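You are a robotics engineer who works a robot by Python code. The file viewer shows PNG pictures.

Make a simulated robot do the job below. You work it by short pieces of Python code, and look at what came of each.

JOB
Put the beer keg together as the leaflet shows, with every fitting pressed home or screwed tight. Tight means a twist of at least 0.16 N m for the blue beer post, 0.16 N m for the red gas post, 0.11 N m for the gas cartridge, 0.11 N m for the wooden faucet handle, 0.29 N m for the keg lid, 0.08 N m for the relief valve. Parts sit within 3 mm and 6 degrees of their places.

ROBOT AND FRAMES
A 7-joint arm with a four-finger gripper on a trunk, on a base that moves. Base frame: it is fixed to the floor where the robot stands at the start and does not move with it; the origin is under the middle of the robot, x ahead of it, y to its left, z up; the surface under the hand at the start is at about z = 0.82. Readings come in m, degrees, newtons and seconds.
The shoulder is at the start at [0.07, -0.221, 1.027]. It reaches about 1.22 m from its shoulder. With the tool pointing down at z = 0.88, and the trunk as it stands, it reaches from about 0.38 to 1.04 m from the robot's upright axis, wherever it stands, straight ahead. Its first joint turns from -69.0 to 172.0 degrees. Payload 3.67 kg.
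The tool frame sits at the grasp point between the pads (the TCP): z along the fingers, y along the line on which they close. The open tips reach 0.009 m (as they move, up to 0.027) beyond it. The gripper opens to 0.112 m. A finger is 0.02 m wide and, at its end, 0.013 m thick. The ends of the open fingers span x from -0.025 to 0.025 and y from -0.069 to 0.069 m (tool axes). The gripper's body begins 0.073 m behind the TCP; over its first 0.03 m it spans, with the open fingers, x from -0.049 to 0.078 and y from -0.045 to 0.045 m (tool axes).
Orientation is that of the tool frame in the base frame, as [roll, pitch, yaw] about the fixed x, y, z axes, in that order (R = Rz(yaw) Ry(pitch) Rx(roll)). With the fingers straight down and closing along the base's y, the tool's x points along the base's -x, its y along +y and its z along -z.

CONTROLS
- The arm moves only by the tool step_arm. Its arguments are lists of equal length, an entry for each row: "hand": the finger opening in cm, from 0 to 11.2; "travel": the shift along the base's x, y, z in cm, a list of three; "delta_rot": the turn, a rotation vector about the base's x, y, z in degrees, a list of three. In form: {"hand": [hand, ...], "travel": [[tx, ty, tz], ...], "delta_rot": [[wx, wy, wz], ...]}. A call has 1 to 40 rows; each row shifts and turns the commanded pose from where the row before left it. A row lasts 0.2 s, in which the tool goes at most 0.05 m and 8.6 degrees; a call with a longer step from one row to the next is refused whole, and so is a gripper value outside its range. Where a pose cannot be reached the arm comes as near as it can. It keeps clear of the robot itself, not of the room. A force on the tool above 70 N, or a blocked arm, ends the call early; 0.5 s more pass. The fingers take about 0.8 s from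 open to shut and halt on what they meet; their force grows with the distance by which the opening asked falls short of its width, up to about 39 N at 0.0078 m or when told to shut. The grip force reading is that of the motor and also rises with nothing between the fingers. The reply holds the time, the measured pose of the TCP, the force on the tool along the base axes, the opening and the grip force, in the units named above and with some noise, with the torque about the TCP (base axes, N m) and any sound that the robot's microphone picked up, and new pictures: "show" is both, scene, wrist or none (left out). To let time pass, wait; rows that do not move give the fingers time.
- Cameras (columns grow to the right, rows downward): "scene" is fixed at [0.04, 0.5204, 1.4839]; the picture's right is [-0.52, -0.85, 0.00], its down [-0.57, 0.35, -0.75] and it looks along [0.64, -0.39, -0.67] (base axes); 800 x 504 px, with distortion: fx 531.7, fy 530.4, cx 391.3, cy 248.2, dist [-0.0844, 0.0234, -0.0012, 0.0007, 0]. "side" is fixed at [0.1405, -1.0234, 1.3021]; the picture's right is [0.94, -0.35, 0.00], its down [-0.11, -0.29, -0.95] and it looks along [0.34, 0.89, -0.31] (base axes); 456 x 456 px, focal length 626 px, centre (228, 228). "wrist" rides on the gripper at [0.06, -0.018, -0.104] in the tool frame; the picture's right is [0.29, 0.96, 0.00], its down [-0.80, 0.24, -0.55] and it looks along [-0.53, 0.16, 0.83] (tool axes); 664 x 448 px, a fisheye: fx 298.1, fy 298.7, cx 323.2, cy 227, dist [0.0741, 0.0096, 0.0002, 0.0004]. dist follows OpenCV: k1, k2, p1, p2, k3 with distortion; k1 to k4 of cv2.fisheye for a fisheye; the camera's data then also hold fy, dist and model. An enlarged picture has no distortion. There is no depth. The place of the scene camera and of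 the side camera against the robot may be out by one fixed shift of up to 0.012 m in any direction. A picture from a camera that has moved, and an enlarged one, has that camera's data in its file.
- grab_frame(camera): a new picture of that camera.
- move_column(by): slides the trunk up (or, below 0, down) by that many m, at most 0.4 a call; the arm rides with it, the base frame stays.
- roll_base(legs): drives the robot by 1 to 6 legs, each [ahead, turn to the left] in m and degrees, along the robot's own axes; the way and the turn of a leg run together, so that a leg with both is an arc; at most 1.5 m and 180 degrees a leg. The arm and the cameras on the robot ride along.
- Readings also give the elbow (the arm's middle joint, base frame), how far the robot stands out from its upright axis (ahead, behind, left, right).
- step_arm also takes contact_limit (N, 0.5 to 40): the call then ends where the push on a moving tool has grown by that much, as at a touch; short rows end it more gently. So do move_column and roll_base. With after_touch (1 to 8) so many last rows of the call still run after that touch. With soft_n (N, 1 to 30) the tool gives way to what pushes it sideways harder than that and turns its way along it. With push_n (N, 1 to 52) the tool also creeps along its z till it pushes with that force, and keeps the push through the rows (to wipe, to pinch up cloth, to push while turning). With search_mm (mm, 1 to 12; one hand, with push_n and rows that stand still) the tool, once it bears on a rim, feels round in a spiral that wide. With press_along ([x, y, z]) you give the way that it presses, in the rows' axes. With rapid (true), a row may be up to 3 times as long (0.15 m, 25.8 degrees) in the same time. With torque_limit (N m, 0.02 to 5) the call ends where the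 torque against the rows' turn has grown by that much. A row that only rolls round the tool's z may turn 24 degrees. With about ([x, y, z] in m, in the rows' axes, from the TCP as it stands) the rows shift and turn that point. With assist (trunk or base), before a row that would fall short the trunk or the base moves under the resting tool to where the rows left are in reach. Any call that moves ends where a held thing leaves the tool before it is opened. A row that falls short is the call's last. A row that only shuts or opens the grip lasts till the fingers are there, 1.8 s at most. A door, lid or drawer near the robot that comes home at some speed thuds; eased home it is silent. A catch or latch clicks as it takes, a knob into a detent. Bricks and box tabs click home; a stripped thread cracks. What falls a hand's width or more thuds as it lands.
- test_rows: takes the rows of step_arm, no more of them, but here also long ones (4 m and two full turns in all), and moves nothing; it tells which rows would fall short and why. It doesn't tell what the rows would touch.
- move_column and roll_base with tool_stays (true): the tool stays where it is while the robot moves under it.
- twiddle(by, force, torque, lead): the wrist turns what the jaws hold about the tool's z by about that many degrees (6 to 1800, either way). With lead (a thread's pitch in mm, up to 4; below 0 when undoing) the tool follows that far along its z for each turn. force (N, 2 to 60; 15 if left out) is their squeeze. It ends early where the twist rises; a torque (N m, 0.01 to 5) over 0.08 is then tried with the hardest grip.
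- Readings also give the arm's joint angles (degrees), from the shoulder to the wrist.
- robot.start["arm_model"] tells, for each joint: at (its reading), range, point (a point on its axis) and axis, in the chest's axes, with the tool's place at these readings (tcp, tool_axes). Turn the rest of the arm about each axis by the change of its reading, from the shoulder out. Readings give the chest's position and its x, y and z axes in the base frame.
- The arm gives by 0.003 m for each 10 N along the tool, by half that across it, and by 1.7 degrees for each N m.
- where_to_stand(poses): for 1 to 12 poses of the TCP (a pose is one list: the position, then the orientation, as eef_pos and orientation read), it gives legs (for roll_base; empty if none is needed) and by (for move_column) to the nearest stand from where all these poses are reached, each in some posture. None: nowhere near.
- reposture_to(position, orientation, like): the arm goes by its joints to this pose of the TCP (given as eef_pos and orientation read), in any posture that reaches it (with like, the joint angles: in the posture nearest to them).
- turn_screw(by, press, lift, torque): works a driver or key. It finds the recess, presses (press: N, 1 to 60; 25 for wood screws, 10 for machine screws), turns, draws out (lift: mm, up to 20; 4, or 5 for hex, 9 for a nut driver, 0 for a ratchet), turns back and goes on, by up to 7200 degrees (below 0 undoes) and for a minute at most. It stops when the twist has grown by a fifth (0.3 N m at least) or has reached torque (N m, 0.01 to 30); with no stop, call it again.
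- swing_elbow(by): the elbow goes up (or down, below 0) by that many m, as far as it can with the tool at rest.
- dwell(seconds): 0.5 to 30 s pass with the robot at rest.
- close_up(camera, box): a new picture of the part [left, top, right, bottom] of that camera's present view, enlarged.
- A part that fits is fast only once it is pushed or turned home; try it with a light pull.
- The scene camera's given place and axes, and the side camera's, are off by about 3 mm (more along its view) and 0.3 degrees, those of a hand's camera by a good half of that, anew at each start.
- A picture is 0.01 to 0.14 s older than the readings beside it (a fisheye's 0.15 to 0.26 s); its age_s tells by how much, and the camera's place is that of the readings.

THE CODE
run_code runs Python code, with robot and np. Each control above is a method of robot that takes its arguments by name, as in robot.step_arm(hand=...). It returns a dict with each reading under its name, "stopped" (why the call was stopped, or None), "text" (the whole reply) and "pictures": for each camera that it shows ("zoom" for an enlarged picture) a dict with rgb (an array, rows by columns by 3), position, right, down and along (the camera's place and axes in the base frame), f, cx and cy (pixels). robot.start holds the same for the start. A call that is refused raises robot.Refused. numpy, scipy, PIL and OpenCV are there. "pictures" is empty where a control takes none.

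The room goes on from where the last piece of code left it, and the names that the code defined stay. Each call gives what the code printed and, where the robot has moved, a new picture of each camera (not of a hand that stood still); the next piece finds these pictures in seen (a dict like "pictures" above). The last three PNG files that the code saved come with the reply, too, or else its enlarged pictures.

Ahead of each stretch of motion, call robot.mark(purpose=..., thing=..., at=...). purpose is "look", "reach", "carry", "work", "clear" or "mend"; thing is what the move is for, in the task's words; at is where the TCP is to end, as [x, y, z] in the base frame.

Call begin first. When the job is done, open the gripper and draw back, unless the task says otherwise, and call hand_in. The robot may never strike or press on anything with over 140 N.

Request:
begin()

```text
The code runs in /workdir/runs/start0.
time: 0.0
eef_pos: [0.6457, -0.3508, 1.0492]
orientation: [180.0, 0.0, -180.0]
wrist_force: [0.6, 0.3, -0.3]
torque: [-0.02, 0.02, 0.01]
opening: 0.1119
grip_force: 0.0
joint angles: [166.0, 11.9, -5.5, 109.5, -12.3, -55.8, -1.3]
elbow: [0.2262, -0.3302, 1.5089]
trunk travel left (down, up): [-0.475, 0.365]
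robot x, y, heading: [0.0012, 0.0035, 0.0]
stands out: [0.699, 0.28, 0.3, 0.428]
chest position: [0.0009, -0.0013, 1.0261]
chest axes: [[1.0, 0.0, -0.0001], [0.0, 1.0, 0.0004], [0.0001, -0.0004, 1.0]]
at 0 s; pictures: scene, wrist, side
```

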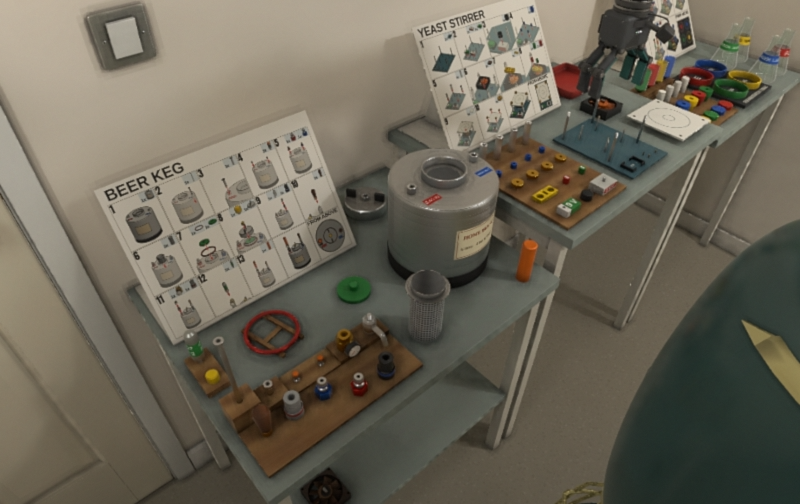

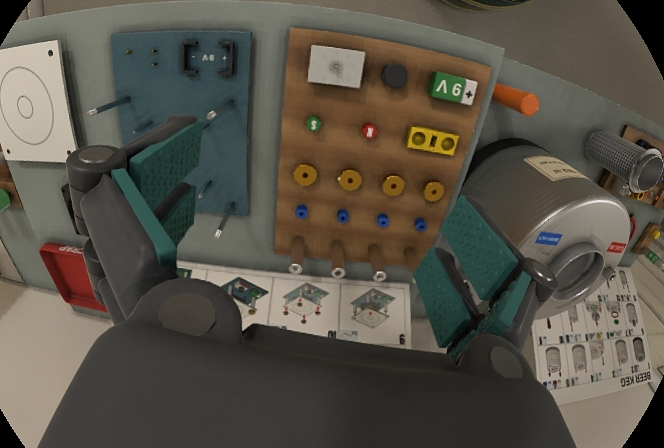

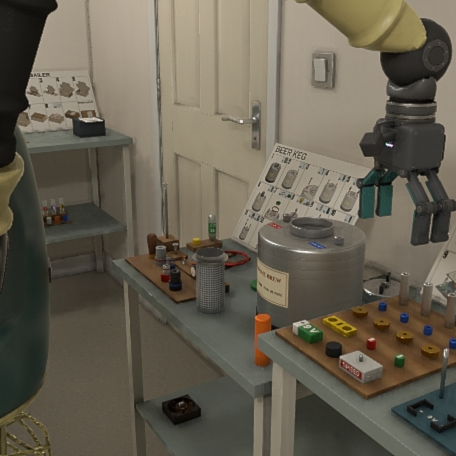

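```python
from PIL import Image
import cv2
print(robot.start.keys())
print(robot.start["arm_model"])
def save(p,name):
    Image.fromarray(p['rgb']).save(name)
r=robot.close_up(camera="scene", box=[90,105,365,350])
print(r['text'])
z=r['pictures']['zoom']; print({k:v for k,v in z.items() if k!='rgb'}, z['rgb'].shape)
save(z,'leaf.png')
```

```text
dict_keys(['stopped', 'text', 'time', 'eef_pos', 'orientation', 'wrist_force', 'torque', 'opening', 'grip_force', 'joint angles', 'elbow', 'trunk travel left (down, up)', 'robot x, y, heading', 'stands out', 'chest position', 'chest axes', 'pictures', 'arm_model'])
{'at': [166.04, 11.92, -5.47, 109.54, -12.33, -55.8, -1.32], 'range': [[-66.0, 170.0], [-23.0, 147.0], [-147.0, 147.0], [2.0, 144.0], [-164.0, 164.0], [-115.0, 115.0], [-172.0, 172.0]], 'point': [[0.0699, -0.1358, 0.0001], [0.0699, -0.2211, 0.0002], [0.1067, -0.2533, 0.1483], [0.2277, -0.3317, 0.4845], [0.3746, -0.3429, 0.4277], [0.6445, -0.3491, 0.2443], [0.6446, -0.3491, 0.1893]], 'axis': [[0.0, -1.0, 0.0004], [0.9705, -0.0001, -0.2412], [0.236, -0.2062, 0.9496], [0.1421, 0.974, 0.1762], [0.827, -0.019, -0.5619], [-0.0227, -0.9997, 0.0004], [0.0002, -0.0004, -1.0]], 'slides': [False, False, False, False, False, False, False], 'tcp': [0.6446, -0.3492, 0.0228], 'tool_axes': [[-1.0, -0.0003, -0.0002], [-0.0003, 1.0, -0.0004], [0.0002, -0.0004, -1.0]]}
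2.00 times; it has an f, cx and cy of its own
{'position': array([0.04  , 0.5204, 1.4839]), 'right': array([-0.5218, -0.8531,  0.    ]), 'down': array([-0.568 ,  0.3474, -0.7461]), 'along': array([ 0.6365, -0.3893, -0.6658]), 'f': 1060.8, 'cx': 736.6, 'cy': 295.0, 'age_s': 0.062} (506, 800, 3)
at 0 s; pictures: leaf.png
```

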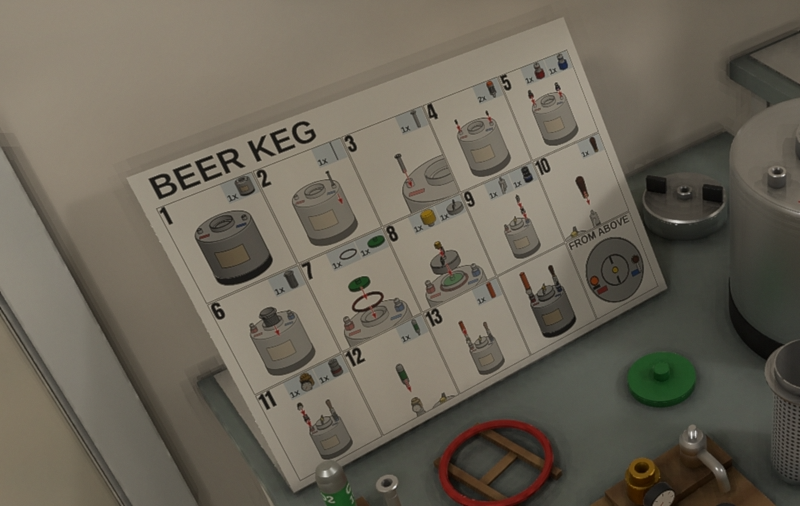

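```python
def zoom(cam,box,name=None):
    r=robot.close_up(camera=cam, box=list(box))
    z=r['pictures']['zoom']
    if name: save(z,name)
    return z
zs=[]
for i,b in enumerate([[105,170,235,260],[195,135,325,225],[125,225,255,315]]):
    z=zoom('scene',b,f'l{i}.png'); print(z['rgb'].shape,z['f'])
```

```text
(506, 800, 3) 2902.4
(506, 800, 3) 2930.2
(506, 800, 3) 2913.4
at 0 s; pictures: l0.png, l1.png, l2.png
```

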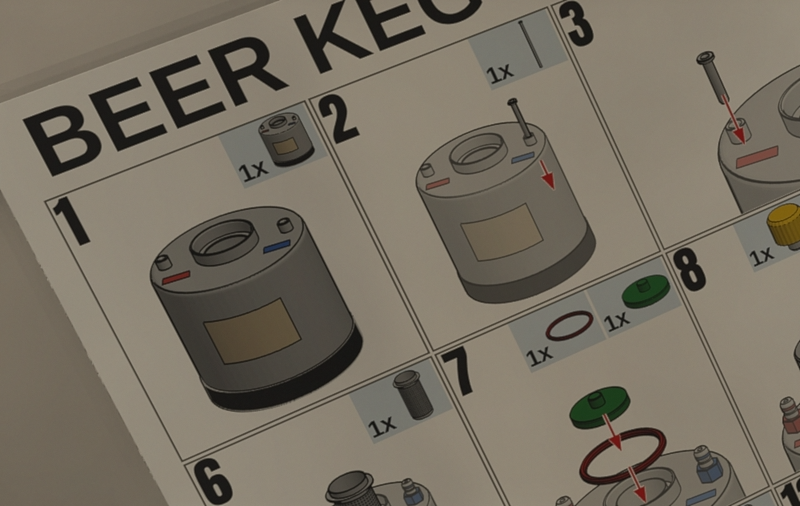

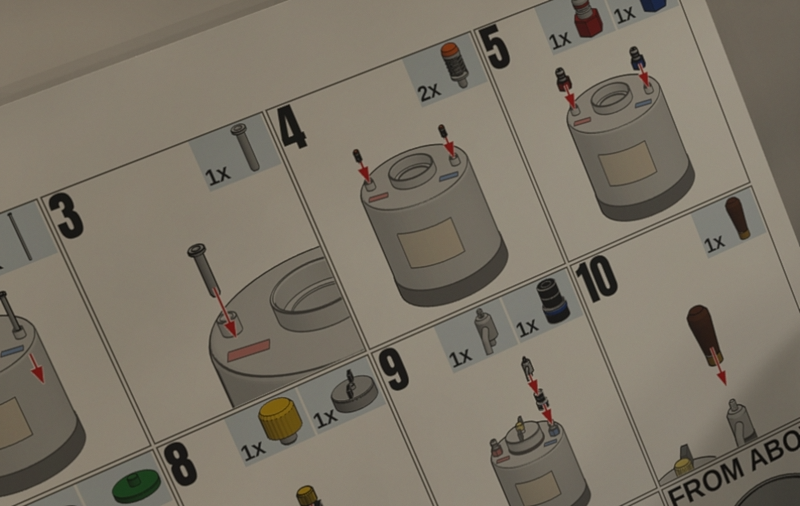

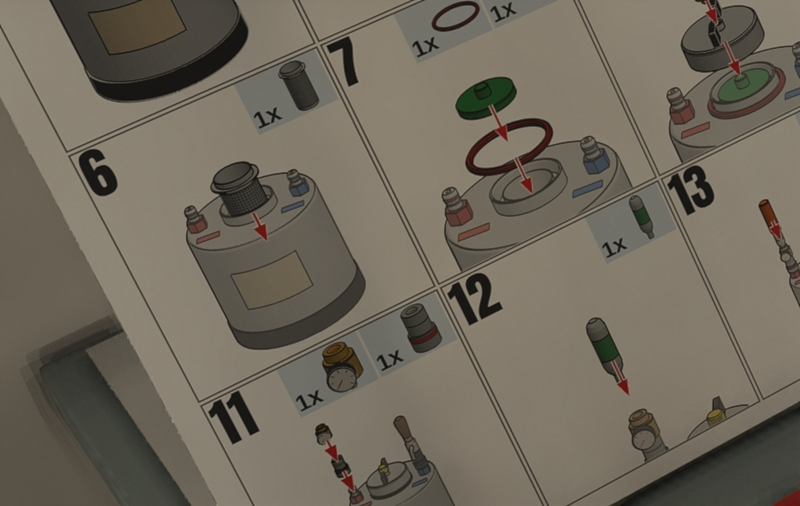

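```python
for i,b in enumerate([[230,180,360,270],[160,255,290,345],[185,200,295,280]]):
    z=zoom('scene',b,f'm{i}.png'); print(z['rgb'].shape,z['f'])
```

```text
(506, 800, 3) 2952.7
(506, 800, 3) 2913.4
(506, 800, 3) 3305.9
at 0 s; pictures: m0.png, m1.png, m2.png
```

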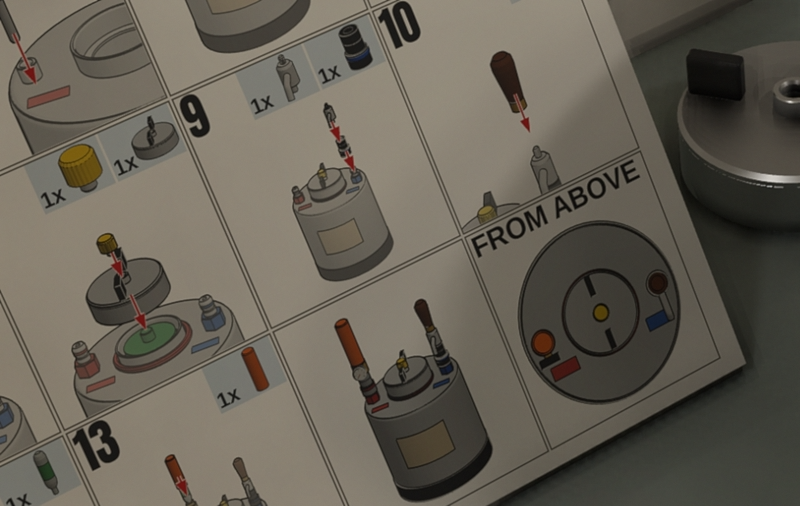

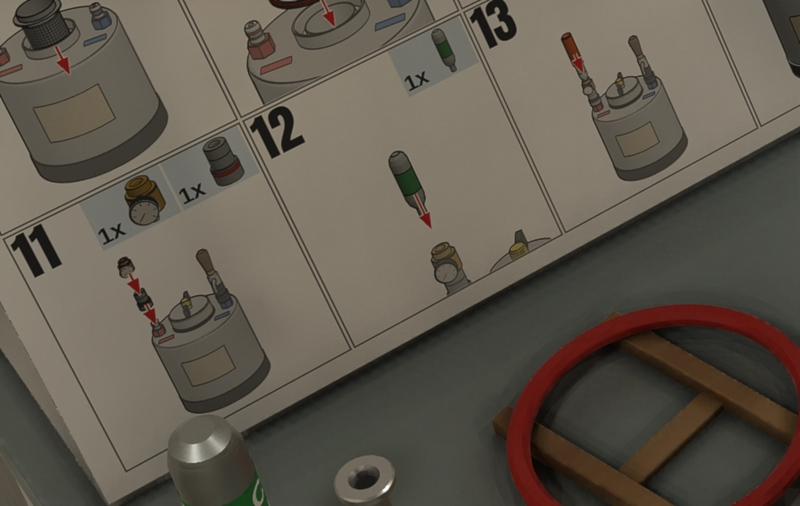

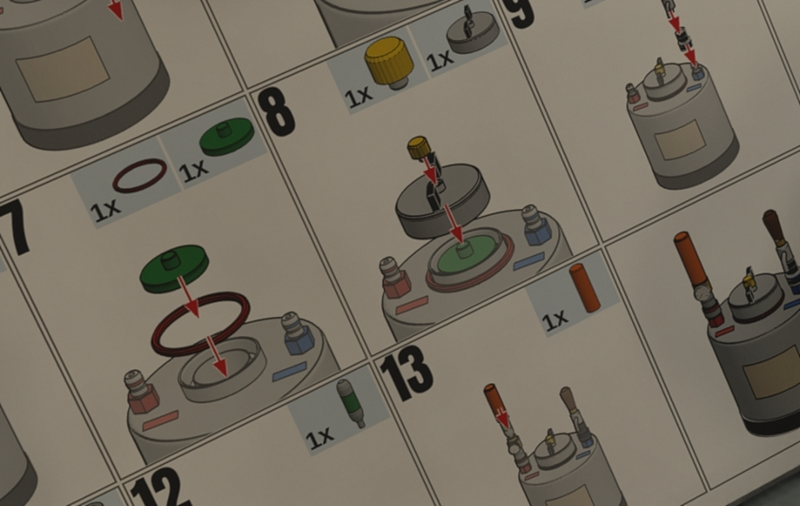

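```python
Z={}
for i,b in enumerate([[170,320,310,450],[280,295,430,415],[370,140,510,230]]):
    z=zoom('scene',b,f'p{i}.png'); Z[f'p{i}']=z; print(z['rgb'].shape,z['f'])
```

```text
(506, 800, 3) 1978.0
(506, 800, 3) 2194.5
(506, 800, 3) 2955.6
at 0 s; pictures: p0.png, p1.png, p2.png
```

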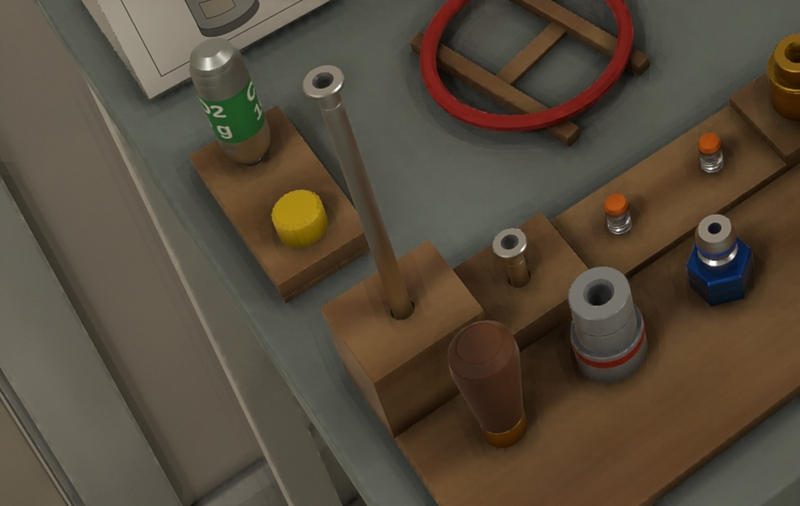

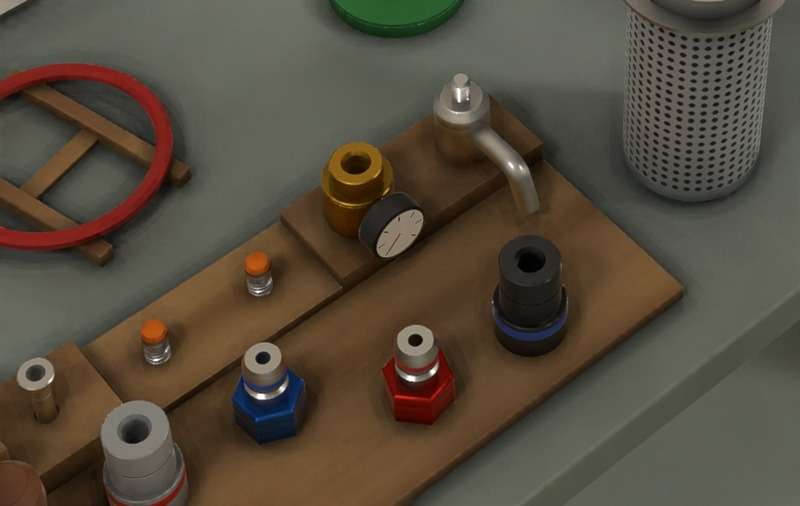

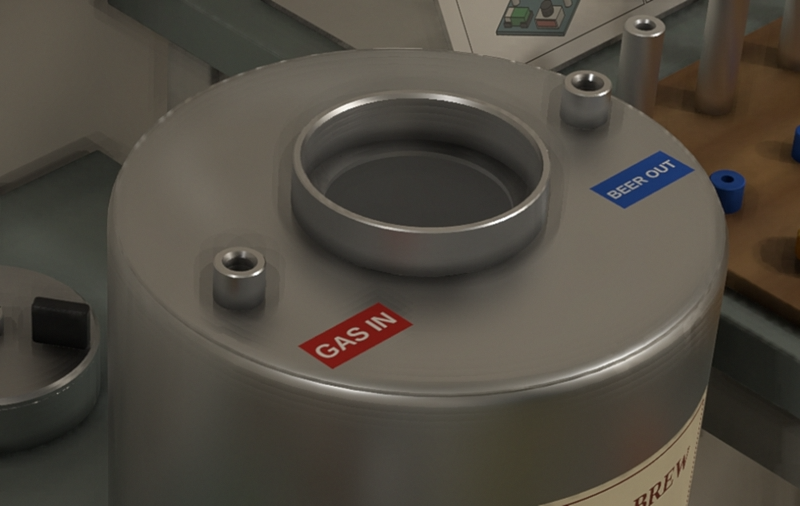

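```python
for i,b in enumerate([[125,175,265,315],[245,200,395,370],[130,215,220,305]]):
    z=zoom('side',b,f's{i}.png'); Z[f's{i}']=z; print(z['rgb'].shape,z['f'])
```

```text
(456, 456, 3) 2040.4
(456, 456, 3) 1680.3
(456, 456, 3) 3173.9
at 0 s; pictures: s0.png, s1.png, s2.png
```

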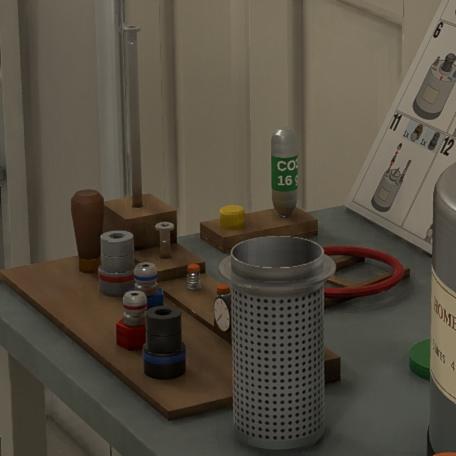

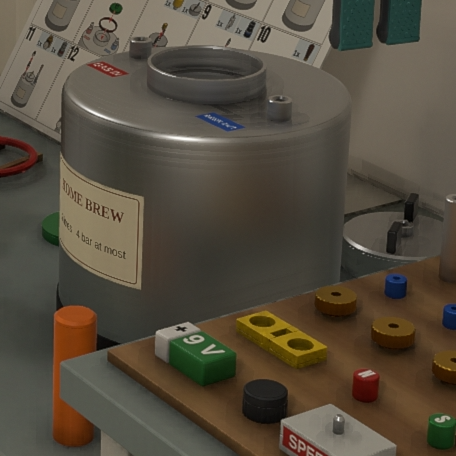

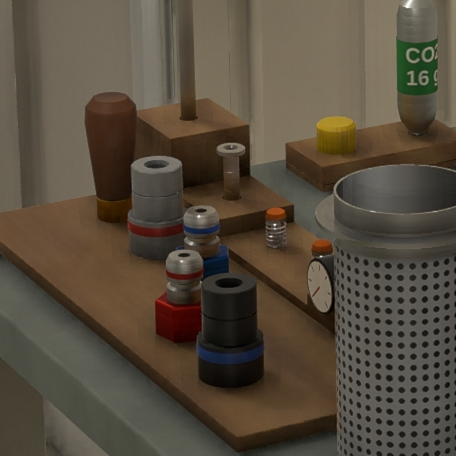

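```python
def ray(p,u,v):
    if 'dist' in p and p.get('dist') is not None:
        K=np.array([[p.get('fx',p['f']),0,p['cx']],[0,p.get('fy',p['f']),p['cy']],[0,0,1.]])
        pt=np.array([[[u,v]]],float)
        if len(p['dist'])==4 :
            x,y=cv2.fisheye.undistortPoints(pt,K,np.array(p['dist'],float))[0,0]
        else:
            x,y=cv2.undistortPoints(pt,K,np.array(p['dist'],float))[0,0]
    else:
        x=(u-p['cx'])/p['f']; y=(v-p['cy'])/p['f']
    d=np.array(p['along'])+x*np.array(p['right'])+y*np.array(p['down'])
    return np.array(p['position'],float),d/np.linalg.norm(d)
def tri(*obs):
    A=np.zeros((3,3));b=np.zeros(3);rs=[ray(*o) for o in obs]
    for o,d in rs:
        M=np.eye(3)-np.outer(d,d);A+=M;b+=M@o
    X=np.linalg.solve(A,b)
    return X,[np.linalg.norm(np.cross(X-o,d)) for o,d in rs]
def onz(p,u,v,z):
    o,d=ray(p,u,v); return o+d*(z-o[2])/d[2]
def proj(p,X):
    X=np.atleast_2d(np.array(X,float))-np.array(p['position'])
    c=np.stack([X@np.array(p['right']),X@np.array(p['down']),X@np.array(p['along'])],1)
    if 'dist' in p and p.get('dist') is not None:
        K=np.array([[p.get('fx',p['f']),0,p['cx']],[0,p.get('fy',p['f']),p['cy']],[0,0,1.]])
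        if len(p['dist'])==4:
            return cv2.fisheye.projectPoints(c[:,None,:],np.zeros(3),np.zeros(3),K,np.array(p['dist'],float))[0][:,0]
        return cv2.projectPoints(c,np.zeros(3),np.zeros(3),K,np.array(p['dist'],float))[0][:,0]
    return np.stack([p['cx']+p['f']*c[:,0]/c[:,2],p['cy']+p['f']*c[:,1]/c[:,2]],1)
np.set_printoptions(precision=4,suppress=True,linewidth=160)
for k,p in robot.start['pictures'].items(): print(k,{a:b for a,b in p.items() if a!='rgb'})
pts={'long':[(Z['p0'],323,79),(Z['s0'],132,28)],
'short':[(Z['p0'],510,241),(Z['s2'],231,148)],
'gray':[(Z['p0'],599,289),(Z['s2'],157,164)],
'handle':[(Z['p0'],484,345),(Z['s2'],110,98)],
'blue':[(Z['p1'],263,358),(Z['s2'],201,211)],
'red':[(Z['p1'],415,340),(Z['s2'],184,256)],
'black':[(Z['p1'],530,259),(Z['s2'],229,282)],
'pop1':[(Z['p1'],153,329),(Z['s2'],276,212)],
'pop2':[(Z['p1'],258,261),(Z['s2'],322,244)],
'yellow':[(Z['p0'],299,208),(Z['s2'],336,121)],
'cart':[(Z['p0'],213,52),(Z['s0'],284,129)],
'gasport':[(Z['p2'],239,260),(Z['s1'],140,39)],
'beerport':[(Z['p2'],588,81),(Z['s1'],279,100)],
'neck':[(Z['p2'],422,161),(Z['s1'],207,62)],
'boardcorner':[(Z['p1'],683,289),(Z['s2'],241,440)],
}
P={}
for k,o in pts.items():
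    P[k],e=tri(*o); print(k,P[k],np.array(e))
```

```text
scene {'position': array([0.04  , 0.5204, 1.4839]), 'right': array([-0.5218, -0.8531,  0.    ]), 'down': array([-0.568 ,  0.3474, -0.7461]), 'along': array([ 0.6365, -0.3893, -0.6658]), 'f': 531.7, 'cx': 391.3, 'cy': 248.2, 'fy': 530.4, 'dist': array([-0.0844,  0.0234, -0.0012,  0.0007,  0.    ]), 'model': 'radial', 'age_s': 0.062}
wrist {'position': array([ 0.5851, -0.3683,  1.153 ]), 'right': array([-0.2888,  0.9574, -0.    ]), 'down': array([0.7973, 0.2405, 0.5536]), 'along': array([ 0.5301,  0.1599, -0.8328]), 'f': 298.1, 'cx': 323.2, 'cy': 227.0, 'fy': 298.7, 'dist': array([0.0741, 0.0096, 0.0002, 0.0004]), 'model': 'fisheye', 'age_s': 0.223}
side {'position': array([ 0.1405, -1.0234,  1.3021]), 'right': array([ 0.9354, -0.3535,  0.    ]), 'down': array([-0.1097, -0.2903, -0.9506]), 'along': array([ 0.3361,  0.8892, -0.3104]), 'f': 626.4, 'cx': 228.0, 'cy': 228.0, 'age_s': 0.072}
long [0.5427 0.4871 0.9151] [0.0022 0.0022]
short [0.5507 0.4377 0.7659] [0.0016 0.0016]
gray [0.5066 0.4155 0.7704] [0.0017 0.0017]
handle [0.4956 0.4666 0.7894] [0.0007 0.0007]
blue [0.5131 0.3606 0.7639] [0.0012 0.0012]
red [0.4899 0.3068 0.7637] [0.0012 0.0012]
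black [0.4954 0.2517 0.7706] [0.0008 0.0008]
pop1 [0.5587 0.3884 0.7475] [0.0013 0.0013]
pop2 [0.5666 0.3385 0.7477] [0.0013 0.0013]
yellow [0.6286 0.5084 0.7477] [0.0012 0.0012]
cart [0.6777 0.5169 0.8089] [0.0013 0.0013]
gasport [0.6886 0.0808 0.9323] [0.0021 0.0021]
beerport [ 0.715  -0.0817  0.9324] [0.0025 0.0025]
neck [ 0.702  -0.0005  0.9358] [0.0012 0.0012]
boardcorner [0.4802 0.1871 0.7233] [0.0001 0.0001]
at 0 s; pictures: none, as the robot has not moved
```

```python
Z['g0']=zoom('side',[345,140,456,251],'g0.png')
Z['g1']=zoom('scene',[560,10,700,110],'g1.png')
Z['g2']=zoom('wrist',[40,90,620,400],'g2.png')
```

```text
at 0 s; pictures: g0.png, g1.png, g2.png
```

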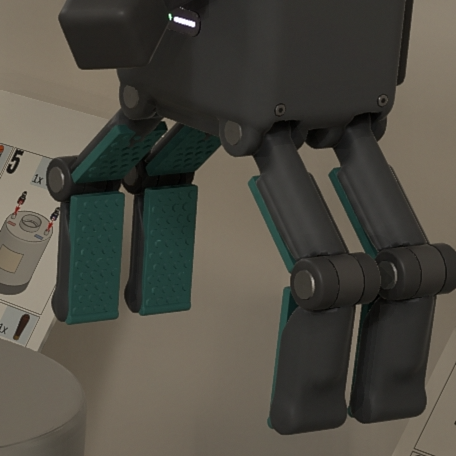

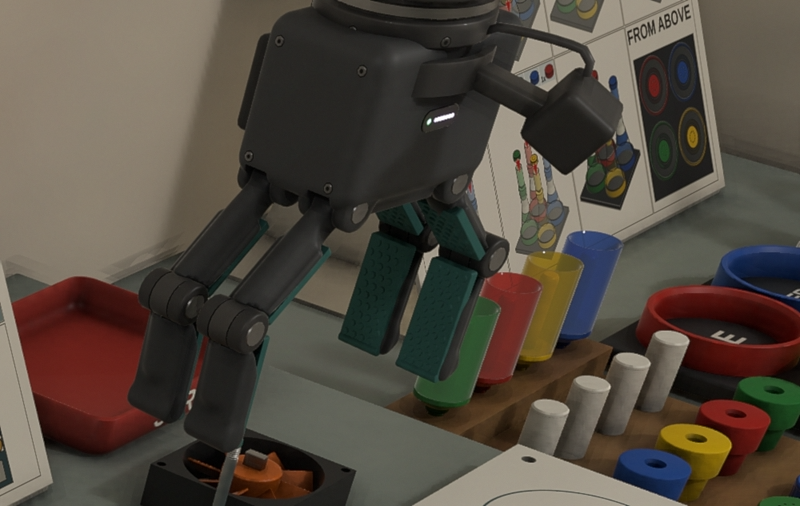

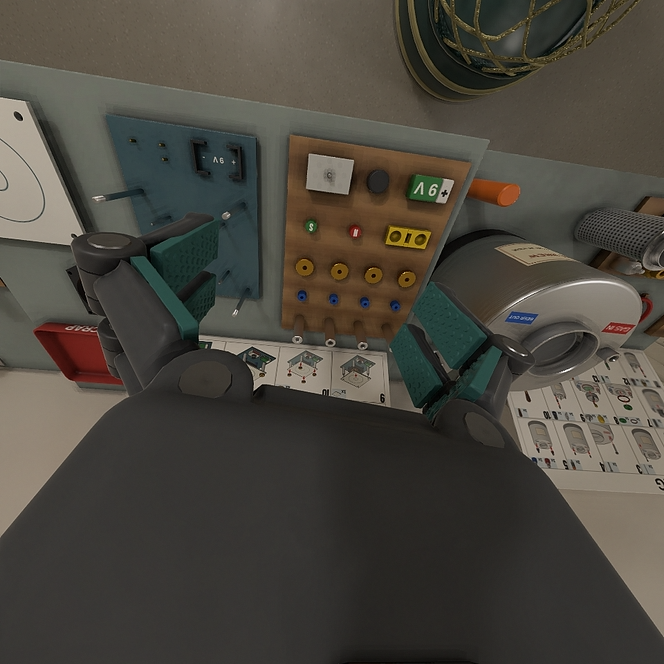

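```python
import time
Z['lid']=zoom('scene',[310,165,430,240],'a.png')
Z['bas']=zoom('scene',[325,260,465,350],'b.png')
Z['slv']=zoom('scene',[450,215,580,297],'c.png')
```

```text
at 0 s; pictures: a.png, b.png, c.png
```

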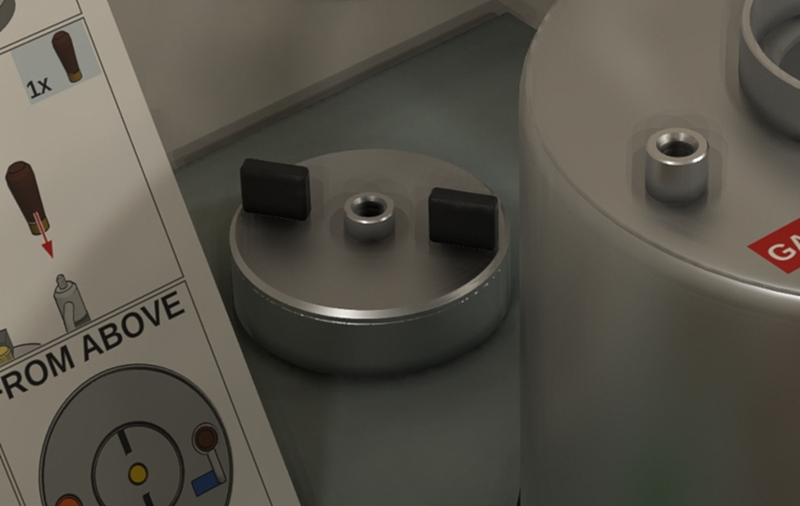

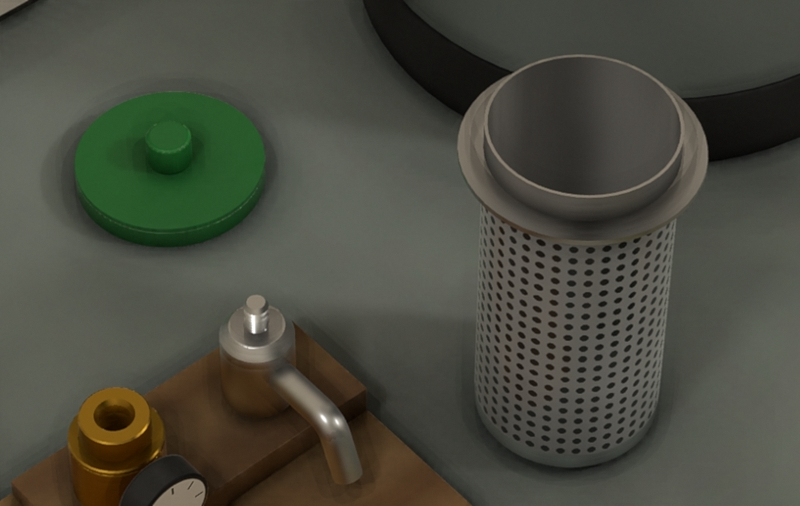

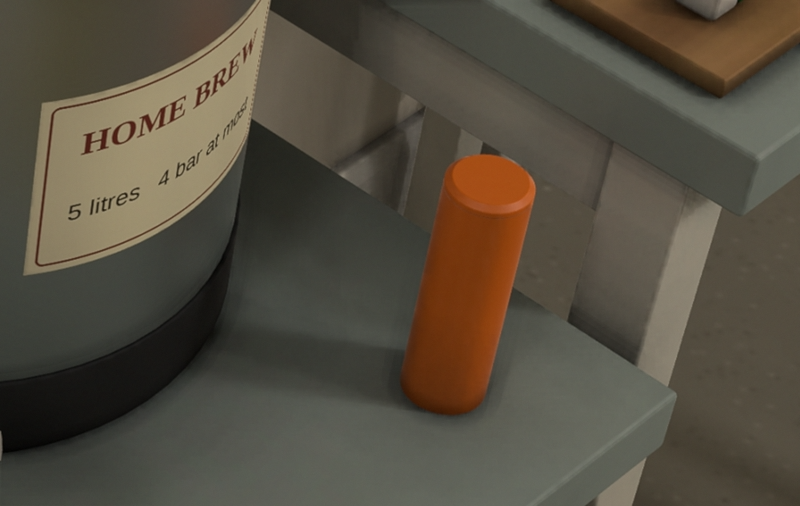

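```python
Z['slid']=zoom('side',[345,250,421,326],'a.png')
Z['sbas']=zoom('side',[180,240,256,316],'b.png')
Z['skeg']=zoom('side',[268,195,348,275],'c.png')
```

```text
at 0 s; pictures: a.png, b.png, c.png
```

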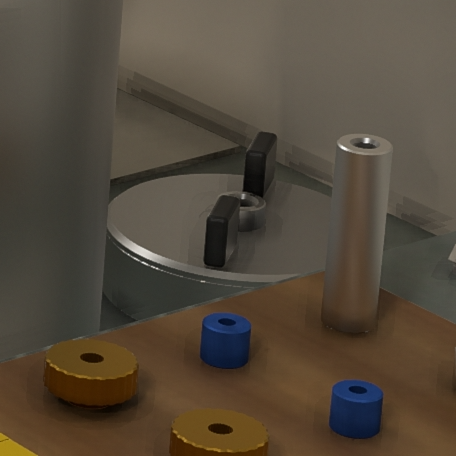

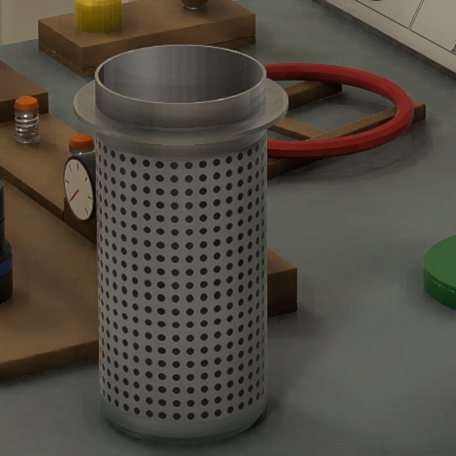

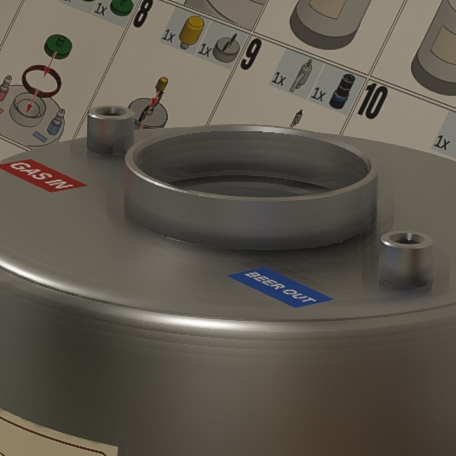

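```python
def width(p,X,u0,u1):
    d=np.dot(X-p['position'],p['along']); dist=np.linalg.norm(X-p['position'])
    v=proj(p,X)[0][1]
    a=ray(p,u0,v)[1]; b=ray(p,u1,v)[1]
    return 2*dist*np.sin(np.arccos(a@b)/2)
def zat(p,X,u,v):
    # height at which ray passes nearest to vertical through X
    o,d=ray(p,u,v); t=((X[0]-o[0])*d[0]+(X[1]-o[1])*d[1])/(d[0]**2+d[1]**2); return (o+t*d)[2]
pts2={'lidboss':[(Z['lid'],369,205),(Z['slid'],243,203)],
'basket':[(Z['bas'],583,126),(Z['sbas'],181,74)],
'sleeve':[(Z['slv'],491,180),(Z['s1'],75,314)],
'gasport':[(Z['lid'],677,147),(Z['skeg'],111,113)],
'beerport':[(Z['p2'],588,82),(Z['skeg'],406,240)],
'neck':[(Z['p2'],422,161),(Z['skeg'],251,162)],
}
for k,o in pts2.items():
    P[k],e=tri(*o); print(k,P[k],np.array(e))
print('basket od',width(Z['sbas'],P['basket'],95,267),'flange',width(Z['sbas'],P['basket'],74,288),'flange z',zat(Z['sbas'],P['basket'],181,100),'bottom',zat(Z['sbas'],P['basket'],183,408))
print('neck od',width(Z['skeg'],P['neck'],125,378),'top z',zat(Z['skeg'],P['neck'],251,205))
print('port od',width(Z['skeg'],P['beerport'],380,433),'hole',width(Z['skeg'],P['beerport'],392,420),'base',zat(Z['skeg'],P['beerport'],406,280))
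print('lid od',width(Z['lid'],P['lidboss'],230,511),'boss',width(Z['lid'],P['lidboss'],345,394),'top',zat(Z['lid'],P['lidboss'],370,229),'bot',zat(Z['lid'],P['lidboss'],372,290))
print('sleeve',width(Z['slv'],P['sleeve'],444,537),zat(Z['slv'],P['sleeve'],444,385))
print('long flange',width(Z['p0'],P['long'],303,344),'tube',width(Z['s0'],P['long'],127,139),'block',zat(Z['p0'],P['long'],402,310))
print('short flange',width(Z['s2'],P['short'],217,245),'tube',width(Z['s2'],P['short'],223,240),'block',zat(Z['s2'],P['short'],231,197))
print('pop',width(Z['s2'],P['pop1'],266,287),zat(Z['s2'],P['pop1'],276,246))
print('gray',width(Z['s2'],P['gray'],132,182),width(Z['s2'],P['gray'],128,187),zat(Z['s2'],P['gray'],157,248))
print('black',width(Z['s2'],P['black'],202,257),width(Z['s2'],P['black'],197,264),zat(Z['s2'],P['black'],230,373))
print('red',width(Z['s2'],P['red'],166,203),width(Z['p1'],P['red'],381,456),zat(Z['s2'],P['red'],184,330))
print('handle',width(Z['s2'],P['handle'],85,138),zat(Z['s2'],P['handle'],113,214))
print('yellow',width(Z['s2'],P['yellow'],316,356),zat(Z['s2'],P['yellow'],336,148))
print('cart',width(Z['s0'],P['cart'],271,298),zat(Z['s0'],P['cart'],284,216))
# pads
pp={'far_a':[(Z['g0'],69,323),(Z['g1'],397,373)],'far_b':[(Z['g0'],118,320),(Z['g1'],441,382)]}
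for nm,(u,v) in {'a':(69,323),'b':(118,320),'c':(141,314),'d':(190,309),'a2':(71,195),'b2':(124,193),'c2':(146,186),'d2':(197,185),'piv':(60,177)}.items():
    o,d=ray(Z['g0'],u,v); X=o+d*((-0.3508+0.056)-o[1])/d[1]; print(nm,X-np.array([0.6457,-0.3508,1.0492]))
```

```text
lidboss [0.9213 0.0512 0.7558] [0.0026 0.0026]
basket [0.5416 0.1414 0.8471] [0.0009 0.0009]
sleeve [ 0.5531 -0.1081  0.8101] [0.0008 0.0008]
gasport [0.6889 0.0805 0.9314] [0.0017 0.0017]
beerport [ 0.7152 -0.0817  0.9324] [0.0021 0.0021]
neck [ 0.7019 -0.0006  0.9355] [0.0015 0.0015]
basket od 0.059989185690193327 flange 0.07462705921040388 flange z 0.8367217696406244 bottom 0.7184380060737823
neck od 0.08506527018570402 top z 0.9188166463531653
port od 0.01673947437799434 hole 0.008844076956612443 base 0.9169587097892913
lid od 0.09751587092291143 boss 0.01701687021499971 top 0.7485265096348315 bot 0.7218066011593426
sleeve 0.028480330558092383 0.7194796456113318
long flange 0.014027707701342741 tube 0.009354687707809818 block 0.7685652292476148
short flange 0.014095473350546566 tube 0.008558240518401197 block 0.7384887545366057
pop 0.010349886452672128 0.728676500328846
gray 0.02455140237324684 0.028971281333017157 0.7249892087350919
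black 0.02448562023487284 0.029828971657712616 0.7259587640217413
red 0.017023030138710572 0.02896311413119375 0.7260759307587351
handle 0.026579224910078553 0.7263969615402813
yellow 0.02137375068199827 0.7315459460800413
cart 0.022531034206455566 0.7309733976448072
a [-0.0265  0.056  -0.0109]
b [-0.0066  0.056  -0.012 ]
c [ 0.0027  0.056  -0.0108]
d [ 0.023   0.056  -0.0111]
a2 [-0.0292  0.056   0.035 ]
b2 [-0.008   0.056   0.0338]
c2 [0.0007 0.056  0.0355]
d2 [0.0215 0.056  0.034 ]
piv [-0.034   0.056   0.0417]
at 0 s; pictures: none, as the robot has not moved
```

```python
zl=zoom('scene',[90,105,365,350])
cor=[(128,177),(562,17),(666,289),(294,492)]
# leaflet plane from right angles: solve depths for a rectangle
from scipy.optimize import least_squares
rs=[ray(zl,*c) for c in cor]
X3=onz(zl,294,492,0.719); X2=onz(zl,666,289,0.719)
def f(t):
    X0=rs[0][0]+rs[0][1]*t[0]; X1=rs[1][0]+rs[1][1]*t[1]
    return np.r_[(X0-X3)-(X1-X2)]
s=least_squares(f,[0.8,1.0]); X0=rs[0][0]+rs[0][1]*s.x[0]; X1=rs[1][0]+rs[1][1]*s.x[1]
print(X0,X1,X2,X3,s.fun)
LEAF=(X0,X1,X2,X3)
W=np.linalg.norm(X1-X0);H=np.linalg.norm(X3-X0);print(W,H)
def rect(p,a0,a1,b0,b1,res=4000):
    a=np.linspace(a0,a1,int((a1-a0)*W*res));b=np.linspace(b0,b1,int((b1-b0)*H*res))
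    A,B=np.meshgrid(a,b)
    X=X0+A[...,None]*(X1-X0)+B[...,None]*(X3-X0)
    uv=proj(p,X.reshape(-1,3)).reshape(*A.shape,2).astype('float32')
    im=cv2.remap(p['rgb'],uv[...,0],uv[...,1],cv2.INTER_CUBIC)
    return np.clip(im*1.6,0,255).astype('uint8')
z1=zoom('scene',[255,195,360,285])
Image.fromarray(rect(z1,0.58,1,0.66,1,5500)).save('a.png')
z2=zoom('scene',[255,130,345,235])
Image.fromarray(rect(z2,0.58,1,0.1,0.72,5000)).save('b.png')
z3=zoom('scene',[160,250,290,335])
Image.fromarray(rect(z3,0.0,0.6,0.66,1,4500)).save('c.png')
```

```text
[0.9026 0.5735 0.9807] [0.9708 0.1572 0.9815] [0.8198 0.1337 0.719 ] [0.752 0.55  0.719] [-0.0004 -0.0001 -0.0008]
0.42183159874162557 0.30284308508055646
at 0 s; pictures: a.png, b.png, c.png
```

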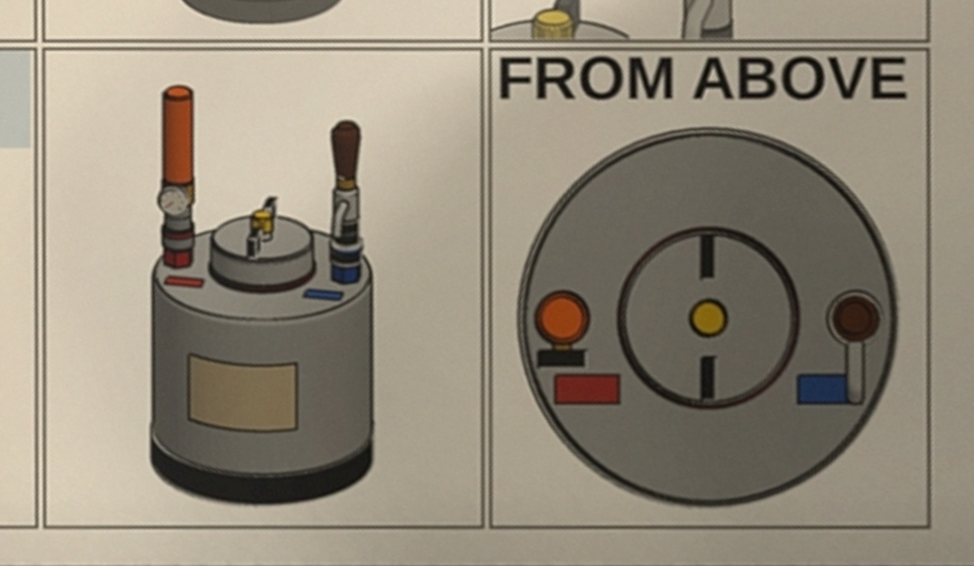

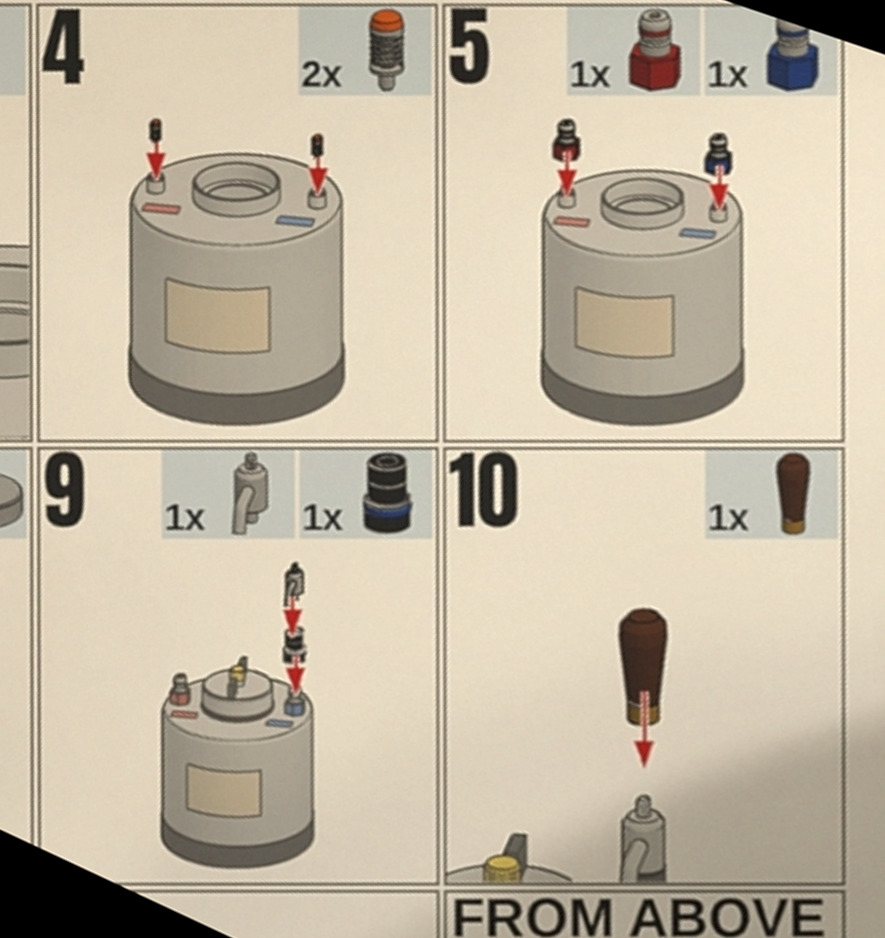

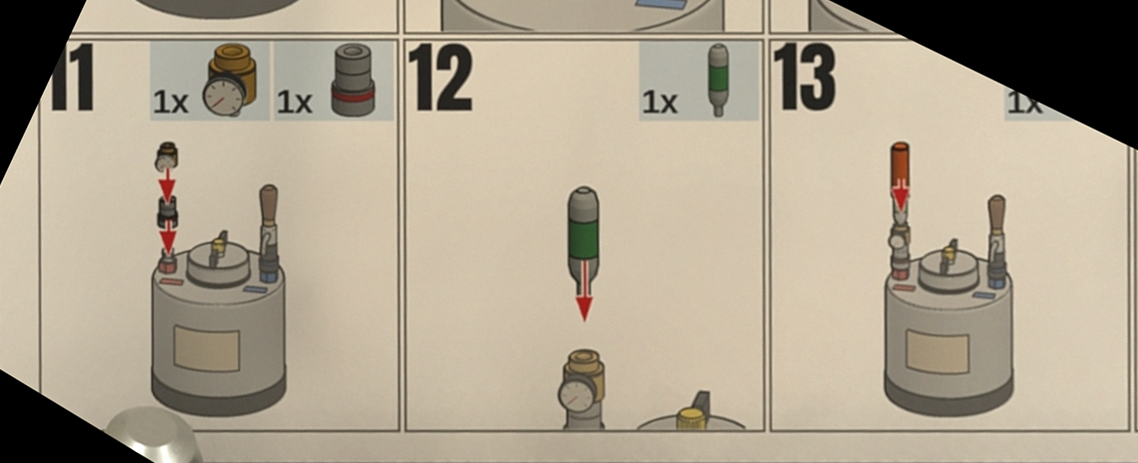

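```python
from scipy.spatial.transform import Rotation as Rot
def ori(psi): return [180,0,((180+psi+180)%360)-180]
poses=[[0.543,0.487,0.937],[0.543,0.487,1.15],[0.551,0.438,0.785],[0.678,0.517,0.80],[0.628,0.508,0.76],[0.921,0.051,0.755],[0.715,-0.082,1.16],[0.689,0.08,1.25],[0.553,-0.108,0.80],[0.49,0.307,0.76],[0.67,0.36,0.745],[0.496,0.467,0.79]]
r=robot.where_to_stand(poses=[p+ori(9) for p in poses]); print(r['text'])
p0=np.array(robot.start['eef_pos'])
for p in poses:
    r=robot.test_rows(hand=[5,5],travel=[list((np.array([p[0],p[1],1.05])-p0)*100),[0,0,(p[2]-1.05)*100]],delta_rot=[[0,0,9],[0,0,0]])
    print(p,r['text'])
```

```text
legs: [[0.0, 71.6], [0.2372, 0.0], [0.0, -71.6]]
by: -0.1
[0.543, 0.487, 0.937] every row is in reach
[0.543, 0.487, 1.15] would fall short: row 2 (row 2: the arm would meet the robot's body; short by 0.039 m and 0.0 degrees; the last pose is in reach with the trunk moved by 0.25 m; with assist the robot looks for a place from which the rows are in reach)
[0.551, 0.438, 0.785] every row is in reach
[0.678, 0.517, 0.8] would fall short: row 1, 2 (row 1: joint 2 at its end (1 is at the shoulder); short by 0.058 m and 0.0 degrees; no clear posture reaches the last pose from here; it does with the tool turned by [15.0, 2.0, 0.0] degrees about the base axes; with assist the robot looks for a place from which the rows are in reach)
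[0.628, 0.508, 0.76] would fall short: row 1, 2 (row 1: joint 2 at its end (1 is at the shoulder); short by 0.032 m and 0.0 degrees; no clear posture reaches the last pose from here; it does with the tool turned by [9.0, 12.0, 0.0] degrees about the base axes; with assist the robot looks for a place from which the rows are in reach)
[0.921, 0.051, 0.755] every row is in reach
[0.715, -0.082, 1.16] every row is in reach
[0.689, 0.08, 1.25] every row is in reach
[0.553, -0.108, 0.8] every row is in reach
[0.49, 0.307, 0.76] every row is in reach
[0.67, 0.36, 0.745] every row is in reach
[0.496, 0.467, 0.79] every row is in reach
at 0 s; pictures: scene, wrist, side
```

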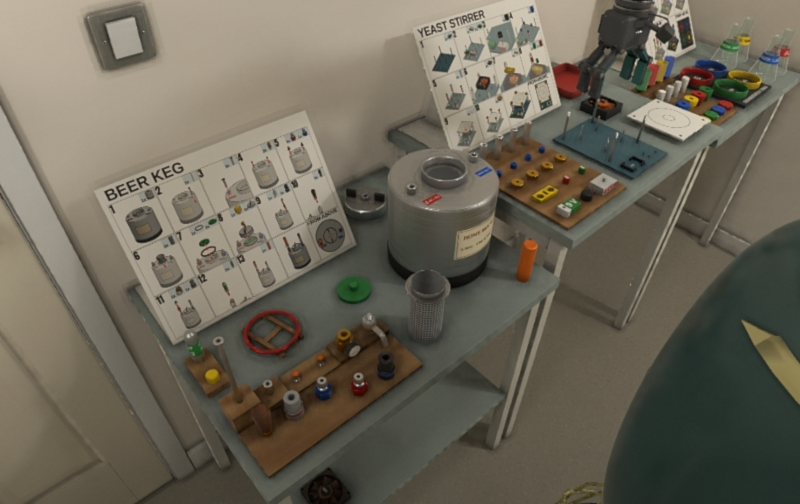

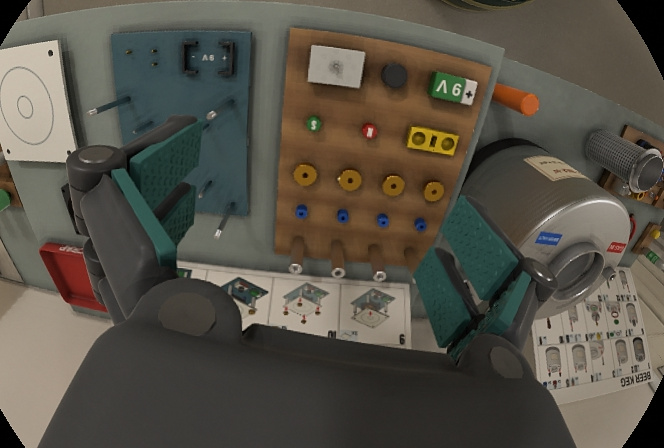

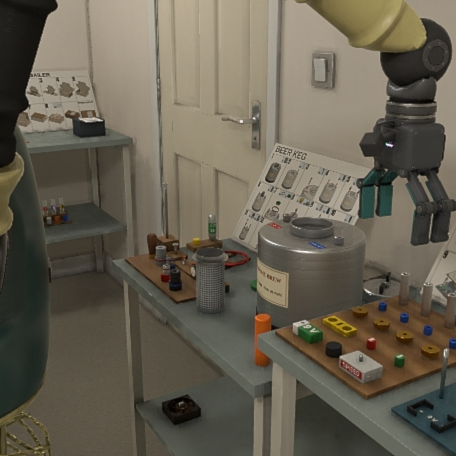

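```python
poses2=poses+[[0.715,-0.082,0.94],[0.689,0.08,0.94],[0.542,0.141,0.85],[0.542,0.141,1.1],[0.715,-0.082,1.2]]
for th in (25,32,40):
    Rm=Rot.from_euler('z',-th,degrees=True)
    print('turn',th)
    for p in poses2:
        q=Rm.apply(p)
        r=robot.test_rows(hand=[5,5],travel=[list((np.array([q[0],q[1],1.05])-p0)*100),[0,0,(q[2]-1.05)*100]],delta_rot=[[0,0,9-th],[0,0,0]])
        if 'every row' not in r['text']: print(p,q,r['text'])
    r=robot.where_to_stand(poses=[list(Rm.apply(p))+ori(9-th) for p in poses]); print(r['text'])
```

```text
turn 25
legs: [[0.0, -90.0], [-0.075, 0.0], [0.0, 90.0]]
by: 0.0
turn 32
[0.553, -0.108, 0.8] [ 0.4117 -0.3846  0.8   ] would fall short: row 2 (row 2: joint 4 at its end (1 is at the shoulder); short by 0.04 m and 0.0 degrees; the last pose is in reach with the trunk moved by -0.05 m; with assist the robot looks for a place from which the rows are in reach)
legs: [[0.0, -90.0], [-0.075, 0.0], [0.0, 90.0]]
by: 0.0
turn 40
[0.553, -0.108, 0.8] [ 0.3542 -0.4382  0.8   ] would fall short: row 1, 2 (row 1: joint 6 at its end (1 is at the shoulder); short by 0.04 m and 4.0 degrees; the last pose is in reach with the trunk moved by -0.15 m; with assist the robot looks for a place from which the rows are in reach)
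legs: [[0.0, -90.0], [-0.075, 0.0], [0.0, 90.0]]
by: 0.0
at 0 s; pictures: scene, wrist, side
```

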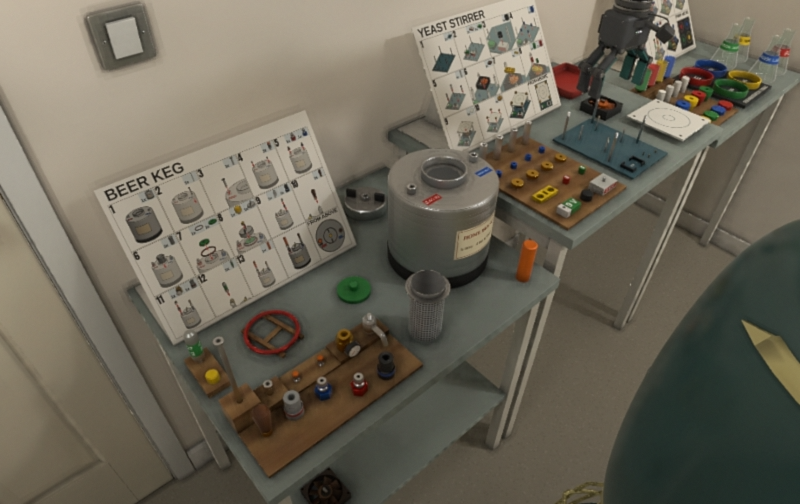

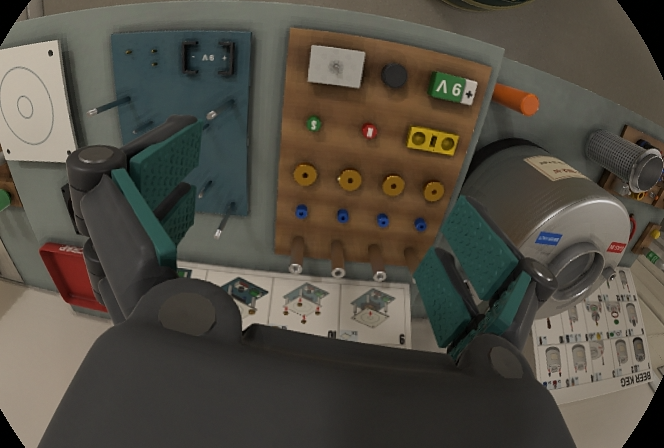

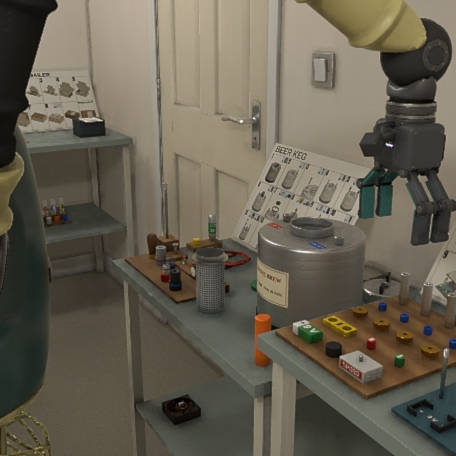

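```python
r=robot.grab_frame(camera='wrist'); print(r.keys(), r['text'])
LOG=[]
def RofO(o): return Rot.from_euler('xyz',o,degrees=True)
S={'r':robot.start}
def upd(r,show=True):
    if 'eef_pos' in r: S['r']=r; LOG.append({k:v for k,v in r.items() if k!='pictures'})
    if show: print(r['text'])
    return r
def pos(): return np.array(S['r']['eef_pos'],float)
def rot(): return RofO(S['r']['orientation'])
POSE={'start':(pos(),rot())}
Z['w0_keg']=zoom('wrist',[500,190,640,330],'a.png')
Z['w0_slv']=zoom('wrist',[480,60,664,220],'b.png')
Z['g0b']=zoom('side',[360,105,456,201])
Z['g0c']=zoom('side',[356,160,456,260])
Z['g1b']=zoom('scene',[575,20,675,100])
robot.mark(purpose='reach',thing='long dip tube',at=[0.543,0.487,0.937])
r=upd(robot.roll_base(legs=[[0,25]]))
```

```text
dict_keys(['stopped', 'text', 'taken', 'pictures']) taken
time: 1.9
eef_pos: [0.7327, -0.0457, 1.0501]
orientation: [180.0, 0.0, -155.1]
wrist_force: [-1.0, -1.1, -0.7]
torque: [-0.03, -0.01, 0.02]
opening: 0.1119
grip_force: 0.1
joint angles: [166.1, 11.9, -5.5, 109.5, -12.3, -55.9, -1.4]
elbow: [0.3457, -0.2056, 1.512]
trunk travel left (down, up): [-0.475, 0.365]
robot x, y, heading: [-0.0001, -0.002, 25.2]
stands out: [0.699, 0.28, 0.3, 0.428]
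chest position: [0.0012, -0.001, 1.0261]
chest axes: [[0.9072, 0.4207, -0.0004], [-0.4207, 0.9072, 0.0002], [0.0004, 0.0, 1.0]]
at 2 s; pictures: scene, wrist, side, a.png, b.png
```

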